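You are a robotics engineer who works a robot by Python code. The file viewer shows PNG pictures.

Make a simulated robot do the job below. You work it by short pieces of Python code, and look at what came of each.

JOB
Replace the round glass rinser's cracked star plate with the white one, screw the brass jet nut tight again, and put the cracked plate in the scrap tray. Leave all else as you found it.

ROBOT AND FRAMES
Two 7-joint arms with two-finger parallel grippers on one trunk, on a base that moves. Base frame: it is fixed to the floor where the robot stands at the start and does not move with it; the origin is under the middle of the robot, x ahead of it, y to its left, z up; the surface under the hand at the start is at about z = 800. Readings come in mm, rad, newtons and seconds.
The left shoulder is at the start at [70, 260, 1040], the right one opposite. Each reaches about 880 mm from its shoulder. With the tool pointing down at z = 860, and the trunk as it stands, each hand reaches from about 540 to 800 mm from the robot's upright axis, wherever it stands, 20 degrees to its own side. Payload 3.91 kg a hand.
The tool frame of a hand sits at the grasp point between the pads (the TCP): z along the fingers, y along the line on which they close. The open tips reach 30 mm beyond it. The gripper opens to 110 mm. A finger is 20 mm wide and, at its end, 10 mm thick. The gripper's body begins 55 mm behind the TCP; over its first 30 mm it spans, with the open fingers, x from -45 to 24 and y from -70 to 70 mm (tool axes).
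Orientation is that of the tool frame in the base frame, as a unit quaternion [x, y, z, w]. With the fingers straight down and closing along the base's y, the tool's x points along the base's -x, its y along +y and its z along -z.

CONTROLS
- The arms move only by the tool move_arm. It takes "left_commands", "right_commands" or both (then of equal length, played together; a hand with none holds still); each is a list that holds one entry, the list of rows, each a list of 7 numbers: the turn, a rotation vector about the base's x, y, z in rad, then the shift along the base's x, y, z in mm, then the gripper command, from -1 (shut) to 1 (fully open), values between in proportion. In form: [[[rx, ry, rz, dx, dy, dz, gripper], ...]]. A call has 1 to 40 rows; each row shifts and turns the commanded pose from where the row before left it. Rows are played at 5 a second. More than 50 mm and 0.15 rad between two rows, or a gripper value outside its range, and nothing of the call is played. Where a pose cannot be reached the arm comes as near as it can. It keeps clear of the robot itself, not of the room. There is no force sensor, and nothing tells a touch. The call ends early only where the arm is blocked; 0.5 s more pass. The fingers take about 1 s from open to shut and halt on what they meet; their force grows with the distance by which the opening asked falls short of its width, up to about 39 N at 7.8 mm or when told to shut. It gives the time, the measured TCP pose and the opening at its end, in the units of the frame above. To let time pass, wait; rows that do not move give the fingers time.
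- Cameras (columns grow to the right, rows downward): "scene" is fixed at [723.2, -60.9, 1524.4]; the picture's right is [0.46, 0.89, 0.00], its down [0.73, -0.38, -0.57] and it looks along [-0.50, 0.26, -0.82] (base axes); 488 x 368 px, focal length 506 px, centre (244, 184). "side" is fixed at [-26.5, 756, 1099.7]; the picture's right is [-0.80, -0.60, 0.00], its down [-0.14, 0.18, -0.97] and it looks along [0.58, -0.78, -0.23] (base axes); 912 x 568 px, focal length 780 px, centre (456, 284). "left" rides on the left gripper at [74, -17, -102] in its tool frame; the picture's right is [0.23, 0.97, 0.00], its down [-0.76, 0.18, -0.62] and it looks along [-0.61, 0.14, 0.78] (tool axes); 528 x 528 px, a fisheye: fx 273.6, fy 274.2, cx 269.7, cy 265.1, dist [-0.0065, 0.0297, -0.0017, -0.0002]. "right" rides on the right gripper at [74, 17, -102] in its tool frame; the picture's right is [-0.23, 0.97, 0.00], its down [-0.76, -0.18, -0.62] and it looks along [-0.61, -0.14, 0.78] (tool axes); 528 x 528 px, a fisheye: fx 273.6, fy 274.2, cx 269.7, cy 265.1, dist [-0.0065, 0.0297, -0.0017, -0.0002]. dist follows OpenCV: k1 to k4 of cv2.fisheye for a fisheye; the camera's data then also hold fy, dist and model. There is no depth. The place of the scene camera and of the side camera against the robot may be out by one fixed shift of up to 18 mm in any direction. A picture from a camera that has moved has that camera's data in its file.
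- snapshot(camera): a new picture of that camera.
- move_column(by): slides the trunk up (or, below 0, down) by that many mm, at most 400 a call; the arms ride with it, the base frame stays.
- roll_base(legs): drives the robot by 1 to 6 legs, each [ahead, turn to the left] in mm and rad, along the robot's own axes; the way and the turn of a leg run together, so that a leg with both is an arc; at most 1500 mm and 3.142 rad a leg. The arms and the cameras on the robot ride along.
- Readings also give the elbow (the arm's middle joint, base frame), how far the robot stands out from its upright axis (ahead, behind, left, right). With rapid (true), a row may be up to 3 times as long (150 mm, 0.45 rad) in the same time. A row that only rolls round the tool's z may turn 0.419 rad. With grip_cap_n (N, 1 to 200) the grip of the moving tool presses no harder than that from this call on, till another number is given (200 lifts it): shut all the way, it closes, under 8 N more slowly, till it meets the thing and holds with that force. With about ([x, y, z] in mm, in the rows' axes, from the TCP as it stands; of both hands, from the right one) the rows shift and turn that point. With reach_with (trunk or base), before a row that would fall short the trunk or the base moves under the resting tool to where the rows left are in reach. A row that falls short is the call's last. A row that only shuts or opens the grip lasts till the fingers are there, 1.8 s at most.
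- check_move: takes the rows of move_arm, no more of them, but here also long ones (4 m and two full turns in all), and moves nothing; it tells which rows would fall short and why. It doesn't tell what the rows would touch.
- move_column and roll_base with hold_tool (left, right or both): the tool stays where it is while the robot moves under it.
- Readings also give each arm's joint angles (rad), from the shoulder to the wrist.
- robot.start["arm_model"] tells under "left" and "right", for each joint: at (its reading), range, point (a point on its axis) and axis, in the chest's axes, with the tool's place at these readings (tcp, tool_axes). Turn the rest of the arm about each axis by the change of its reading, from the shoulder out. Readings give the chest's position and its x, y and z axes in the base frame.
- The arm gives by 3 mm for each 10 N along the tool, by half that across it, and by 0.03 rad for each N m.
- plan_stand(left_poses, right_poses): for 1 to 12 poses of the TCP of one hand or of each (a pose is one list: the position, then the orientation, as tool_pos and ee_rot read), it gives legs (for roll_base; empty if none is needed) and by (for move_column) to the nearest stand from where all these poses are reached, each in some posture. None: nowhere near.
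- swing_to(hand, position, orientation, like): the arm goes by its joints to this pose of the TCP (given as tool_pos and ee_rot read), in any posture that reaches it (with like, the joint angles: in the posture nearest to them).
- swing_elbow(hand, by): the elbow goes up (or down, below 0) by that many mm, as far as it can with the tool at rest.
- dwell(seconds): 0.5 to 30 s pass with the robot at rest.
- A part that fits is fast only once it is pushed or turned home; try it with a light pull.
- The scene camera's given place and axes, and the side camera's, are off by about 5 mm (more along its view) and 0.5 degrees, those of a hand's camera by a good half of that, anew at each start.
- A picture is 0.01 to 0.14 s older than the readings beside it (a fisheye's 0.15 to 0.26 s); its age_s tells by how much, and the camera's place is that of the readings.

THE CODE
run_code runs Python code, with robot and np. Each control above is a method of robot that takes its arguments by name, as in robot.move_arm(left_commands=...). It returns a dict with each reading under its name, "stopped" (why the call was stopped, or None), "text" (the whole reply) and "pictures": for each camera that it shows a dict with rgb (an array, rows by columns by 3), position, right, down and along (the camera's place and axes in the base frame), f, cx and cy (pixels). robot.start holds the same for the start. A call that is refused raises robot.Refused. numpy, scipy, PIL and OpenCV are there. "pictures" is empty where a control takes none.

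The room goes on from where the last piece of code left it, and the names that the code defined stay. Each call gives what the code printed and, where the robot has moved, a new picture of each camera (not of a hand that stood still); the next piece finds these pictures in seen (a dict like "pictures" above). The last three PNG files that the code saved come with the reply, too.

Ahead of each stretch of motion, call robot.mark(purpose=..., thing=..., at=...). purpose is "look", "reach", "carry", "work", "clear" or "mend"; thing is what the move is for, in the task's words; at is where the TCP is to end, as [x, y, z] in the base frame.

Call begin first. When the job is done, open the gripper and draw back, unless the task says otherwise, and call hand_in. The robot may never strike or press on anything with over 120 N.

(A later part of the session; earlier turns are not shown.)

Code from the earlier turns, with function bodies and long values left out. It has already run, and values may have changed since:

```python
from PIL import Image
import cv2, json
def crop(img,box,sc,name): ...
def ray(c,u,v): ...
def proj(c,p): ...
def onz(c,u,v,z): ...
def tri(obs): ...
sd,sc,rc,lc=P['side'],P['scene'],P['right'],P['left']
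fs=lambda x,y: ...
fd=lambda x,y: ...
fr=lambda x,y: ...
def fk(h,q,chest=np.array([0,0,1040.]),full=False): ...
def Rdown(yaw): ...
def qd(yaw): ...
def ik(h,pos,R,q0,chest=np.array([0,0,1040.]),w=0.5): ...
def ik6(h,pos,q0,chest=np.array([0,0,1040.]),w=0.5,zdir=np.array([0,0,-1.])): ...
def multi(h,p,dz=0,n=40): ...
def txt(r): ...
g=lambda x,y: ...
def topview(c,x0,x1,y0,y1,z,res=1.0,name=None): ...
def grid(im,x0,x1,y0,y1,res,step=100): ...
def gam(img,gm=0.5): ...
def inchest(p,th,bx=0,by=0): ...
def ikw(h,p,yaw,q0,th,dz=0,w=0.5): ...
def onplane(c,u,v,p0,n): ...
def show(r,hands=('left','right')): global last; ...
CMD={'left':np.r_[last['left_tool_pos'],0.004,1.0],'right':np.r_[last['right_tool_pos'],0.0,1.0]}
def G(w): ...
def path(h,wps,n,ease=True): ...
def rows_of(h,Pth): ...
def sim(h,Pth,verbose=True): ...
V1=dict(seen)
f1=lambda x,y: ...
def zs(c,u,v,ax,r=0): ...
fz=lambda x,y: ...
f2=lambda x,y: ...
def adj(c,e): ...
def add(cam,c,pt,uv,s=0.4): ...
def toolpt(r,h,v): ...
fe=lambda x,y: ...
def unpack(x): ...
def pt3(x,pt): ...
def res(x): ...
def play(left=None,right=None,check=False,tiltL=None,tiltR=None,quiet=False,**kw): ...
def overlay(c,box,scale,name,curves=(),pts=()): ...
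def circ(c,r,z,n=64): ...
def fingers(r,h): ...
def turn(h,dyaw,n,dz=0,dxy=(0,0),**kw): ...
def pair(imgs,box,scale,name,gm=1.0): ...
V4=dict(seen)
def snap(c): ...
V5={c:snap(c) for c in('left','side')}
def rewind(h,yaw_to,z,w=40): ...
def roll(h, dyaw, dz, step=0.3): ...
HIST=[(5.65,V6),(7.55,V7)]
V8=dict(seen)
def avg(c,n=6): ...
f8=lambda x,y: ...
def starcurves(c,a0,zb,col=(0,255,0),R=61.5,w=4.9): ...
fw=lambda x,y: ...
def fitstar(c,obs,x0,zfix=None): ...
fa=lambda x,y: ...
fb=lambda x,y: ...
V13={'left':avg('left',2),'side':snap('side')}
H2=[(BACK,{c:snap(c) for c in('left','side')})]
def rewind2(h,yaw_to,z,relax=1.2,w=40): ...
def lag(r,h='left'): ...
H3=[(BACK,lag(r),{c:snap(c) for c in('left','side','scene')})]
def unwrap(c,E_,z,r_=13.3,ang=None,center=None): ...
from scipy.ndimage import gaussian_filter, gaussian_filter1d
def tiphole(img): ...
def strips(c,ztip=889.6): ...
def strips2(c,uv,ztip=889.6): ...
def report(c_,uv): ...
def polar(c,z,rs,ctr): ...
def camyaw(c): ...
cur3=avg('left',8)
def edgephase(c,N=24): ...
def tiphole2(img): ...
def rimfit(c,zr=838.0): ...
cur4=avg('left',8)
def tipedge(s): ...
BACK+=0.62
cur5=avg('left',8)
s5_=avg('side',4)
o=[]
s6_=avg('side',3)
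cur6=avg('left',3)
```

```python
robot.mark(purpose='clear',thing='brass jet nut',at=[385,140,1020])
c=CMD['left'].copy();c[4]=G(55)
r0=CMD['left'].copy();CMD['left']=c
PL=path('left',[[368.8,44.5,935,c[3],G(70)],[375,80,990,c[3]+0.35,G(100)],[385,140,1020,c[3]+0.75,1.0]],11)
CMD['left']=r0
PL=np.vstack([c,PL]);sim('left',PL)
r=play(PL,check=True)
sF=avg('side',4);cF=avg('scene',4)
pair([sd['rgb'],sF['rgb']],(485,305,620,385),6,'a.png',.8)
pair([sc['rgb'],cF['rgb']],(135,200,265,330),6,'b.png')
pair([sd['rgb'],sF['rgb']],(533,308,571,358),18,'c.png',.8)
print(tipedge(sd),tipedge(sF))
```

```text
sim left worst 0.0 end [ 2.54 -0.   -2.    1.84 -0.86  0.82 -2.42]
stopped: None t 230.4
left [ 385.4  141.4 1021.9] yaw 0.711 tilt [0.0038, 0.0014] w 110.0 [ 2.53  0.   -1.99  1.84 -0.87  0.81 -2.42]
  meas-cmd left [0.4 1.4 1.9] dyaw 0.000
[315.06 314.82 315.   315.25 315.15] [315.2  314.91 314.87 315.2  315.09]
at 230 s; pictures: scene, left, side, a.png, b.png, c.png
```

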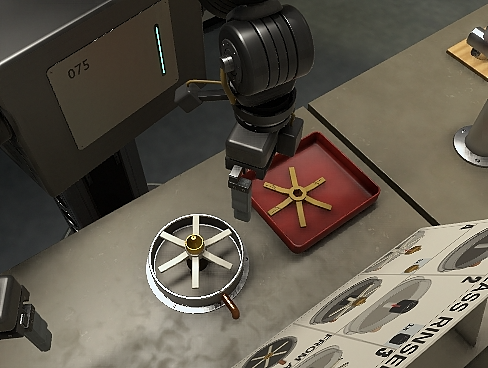

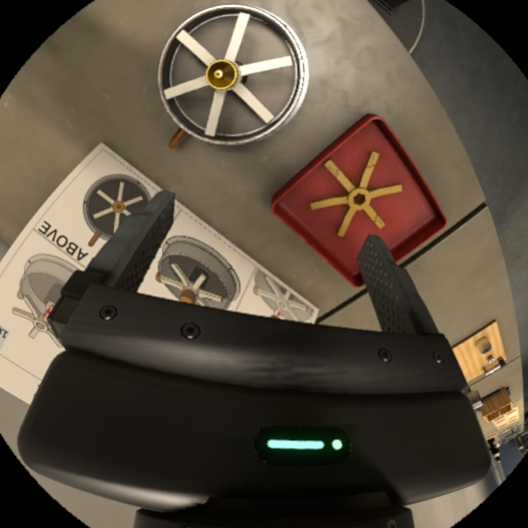

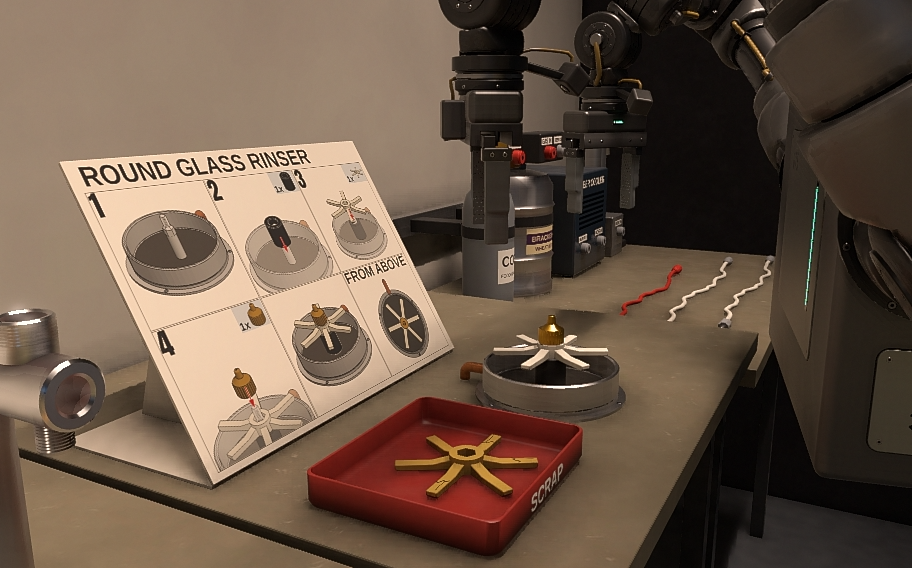

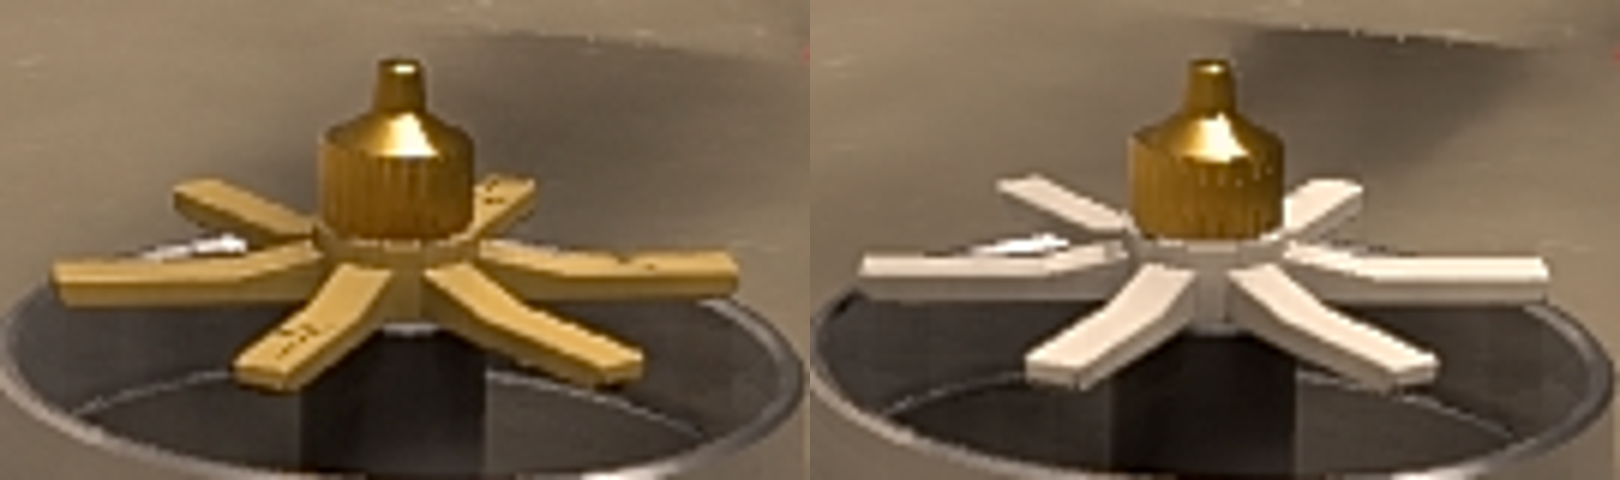

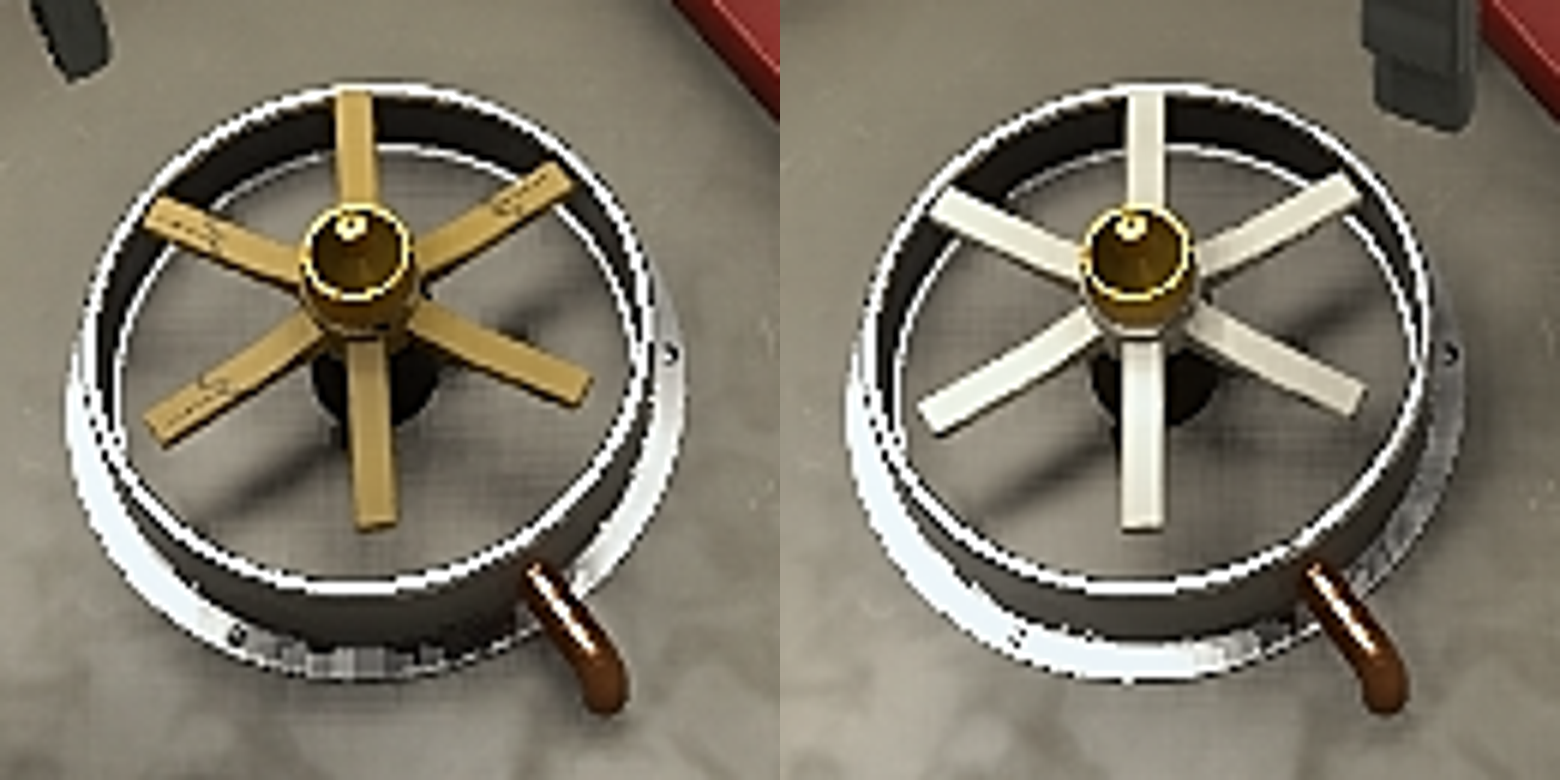

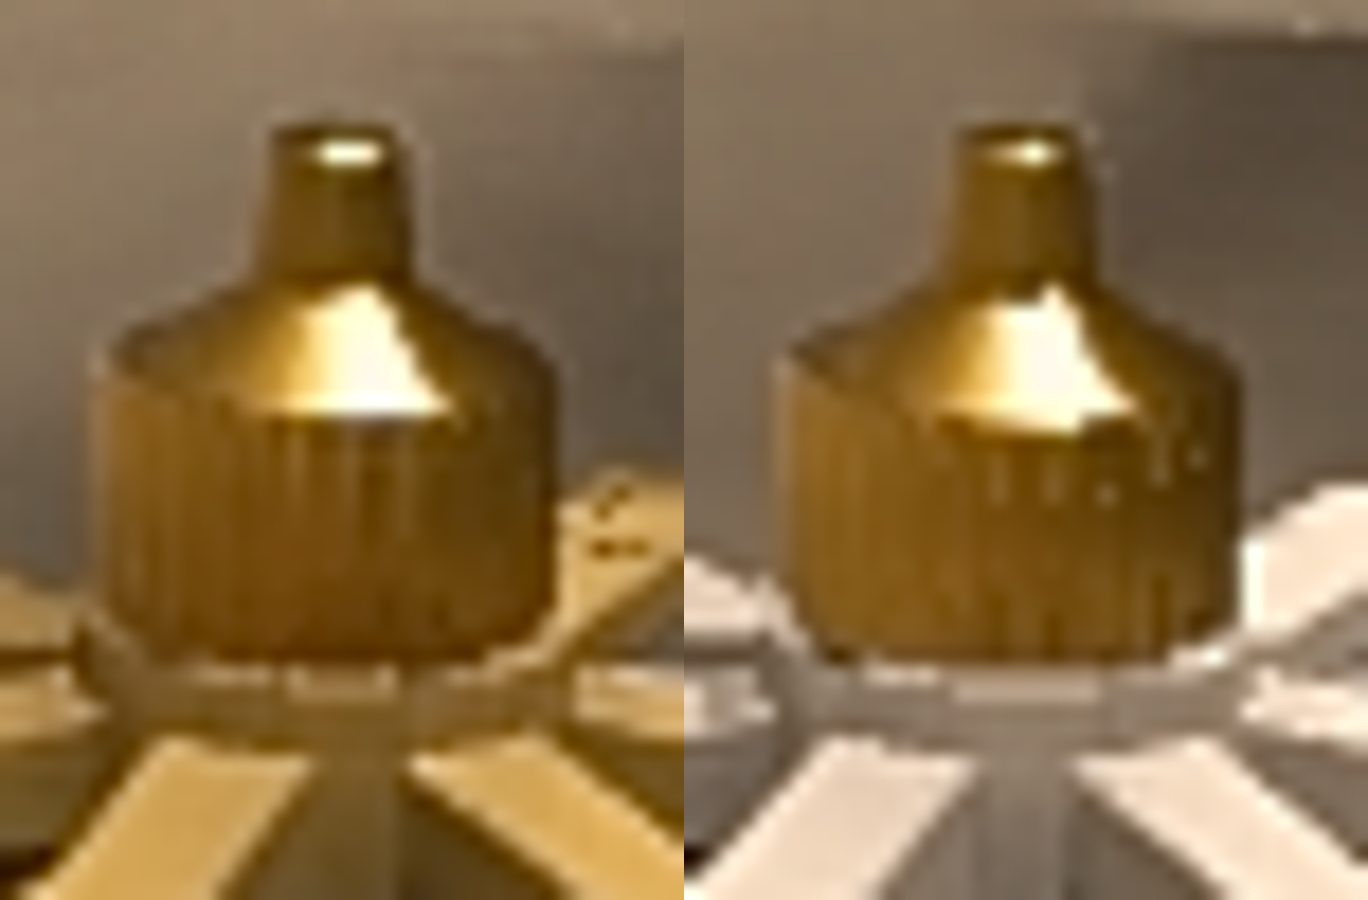

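```python
def dif(a,b):
    a=a.astype(float);b=b.astype(float);b*=np.median(a.reshape(-1,3),0)/np.median(b.reshape(-1,3),0)
    return np.clip(np.abs(a-b).mean(2)*4,0,255).astype(np.uint8)
Image.fromarray(dif(sd['rgb'],sF['rgb'])).save('a.png')
Image.fromarray(dif(sc['rgb'],cF['rgb'])).resize((976,736)).save('b.png')
```

```text
at 230 s; pictures: a.png, b.png
```

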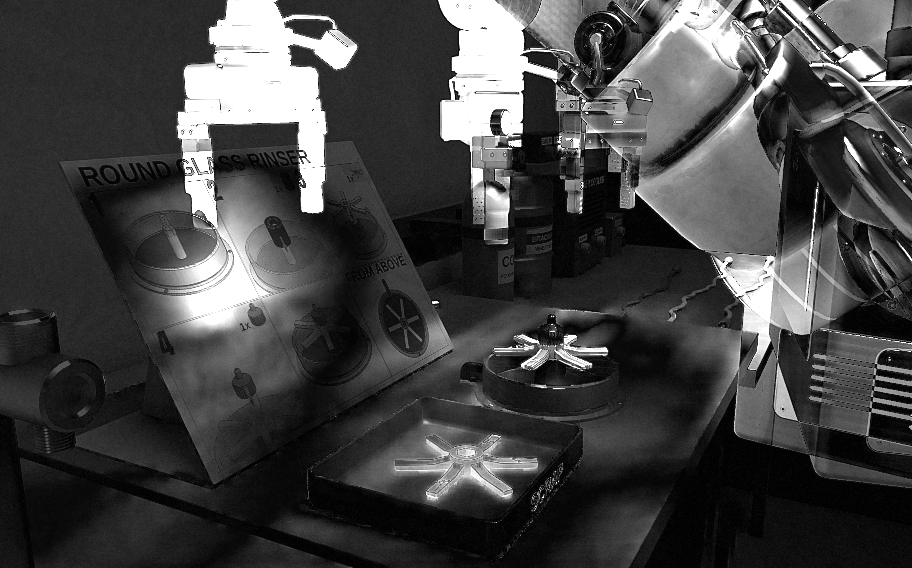

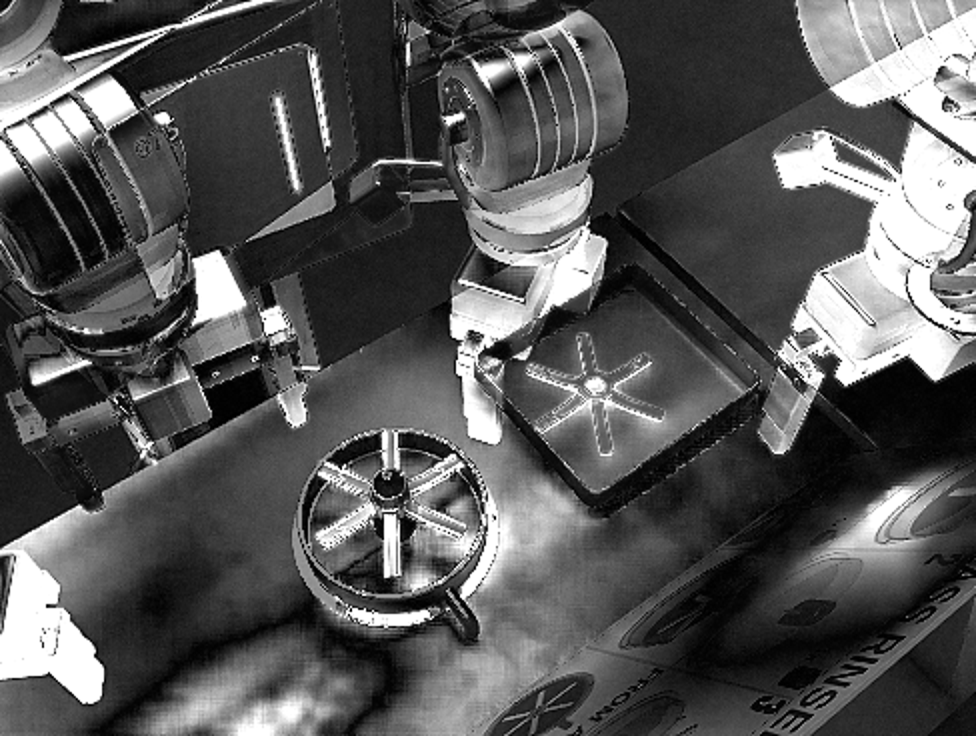

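Request:
hand_in()

```text
Handed in.
```

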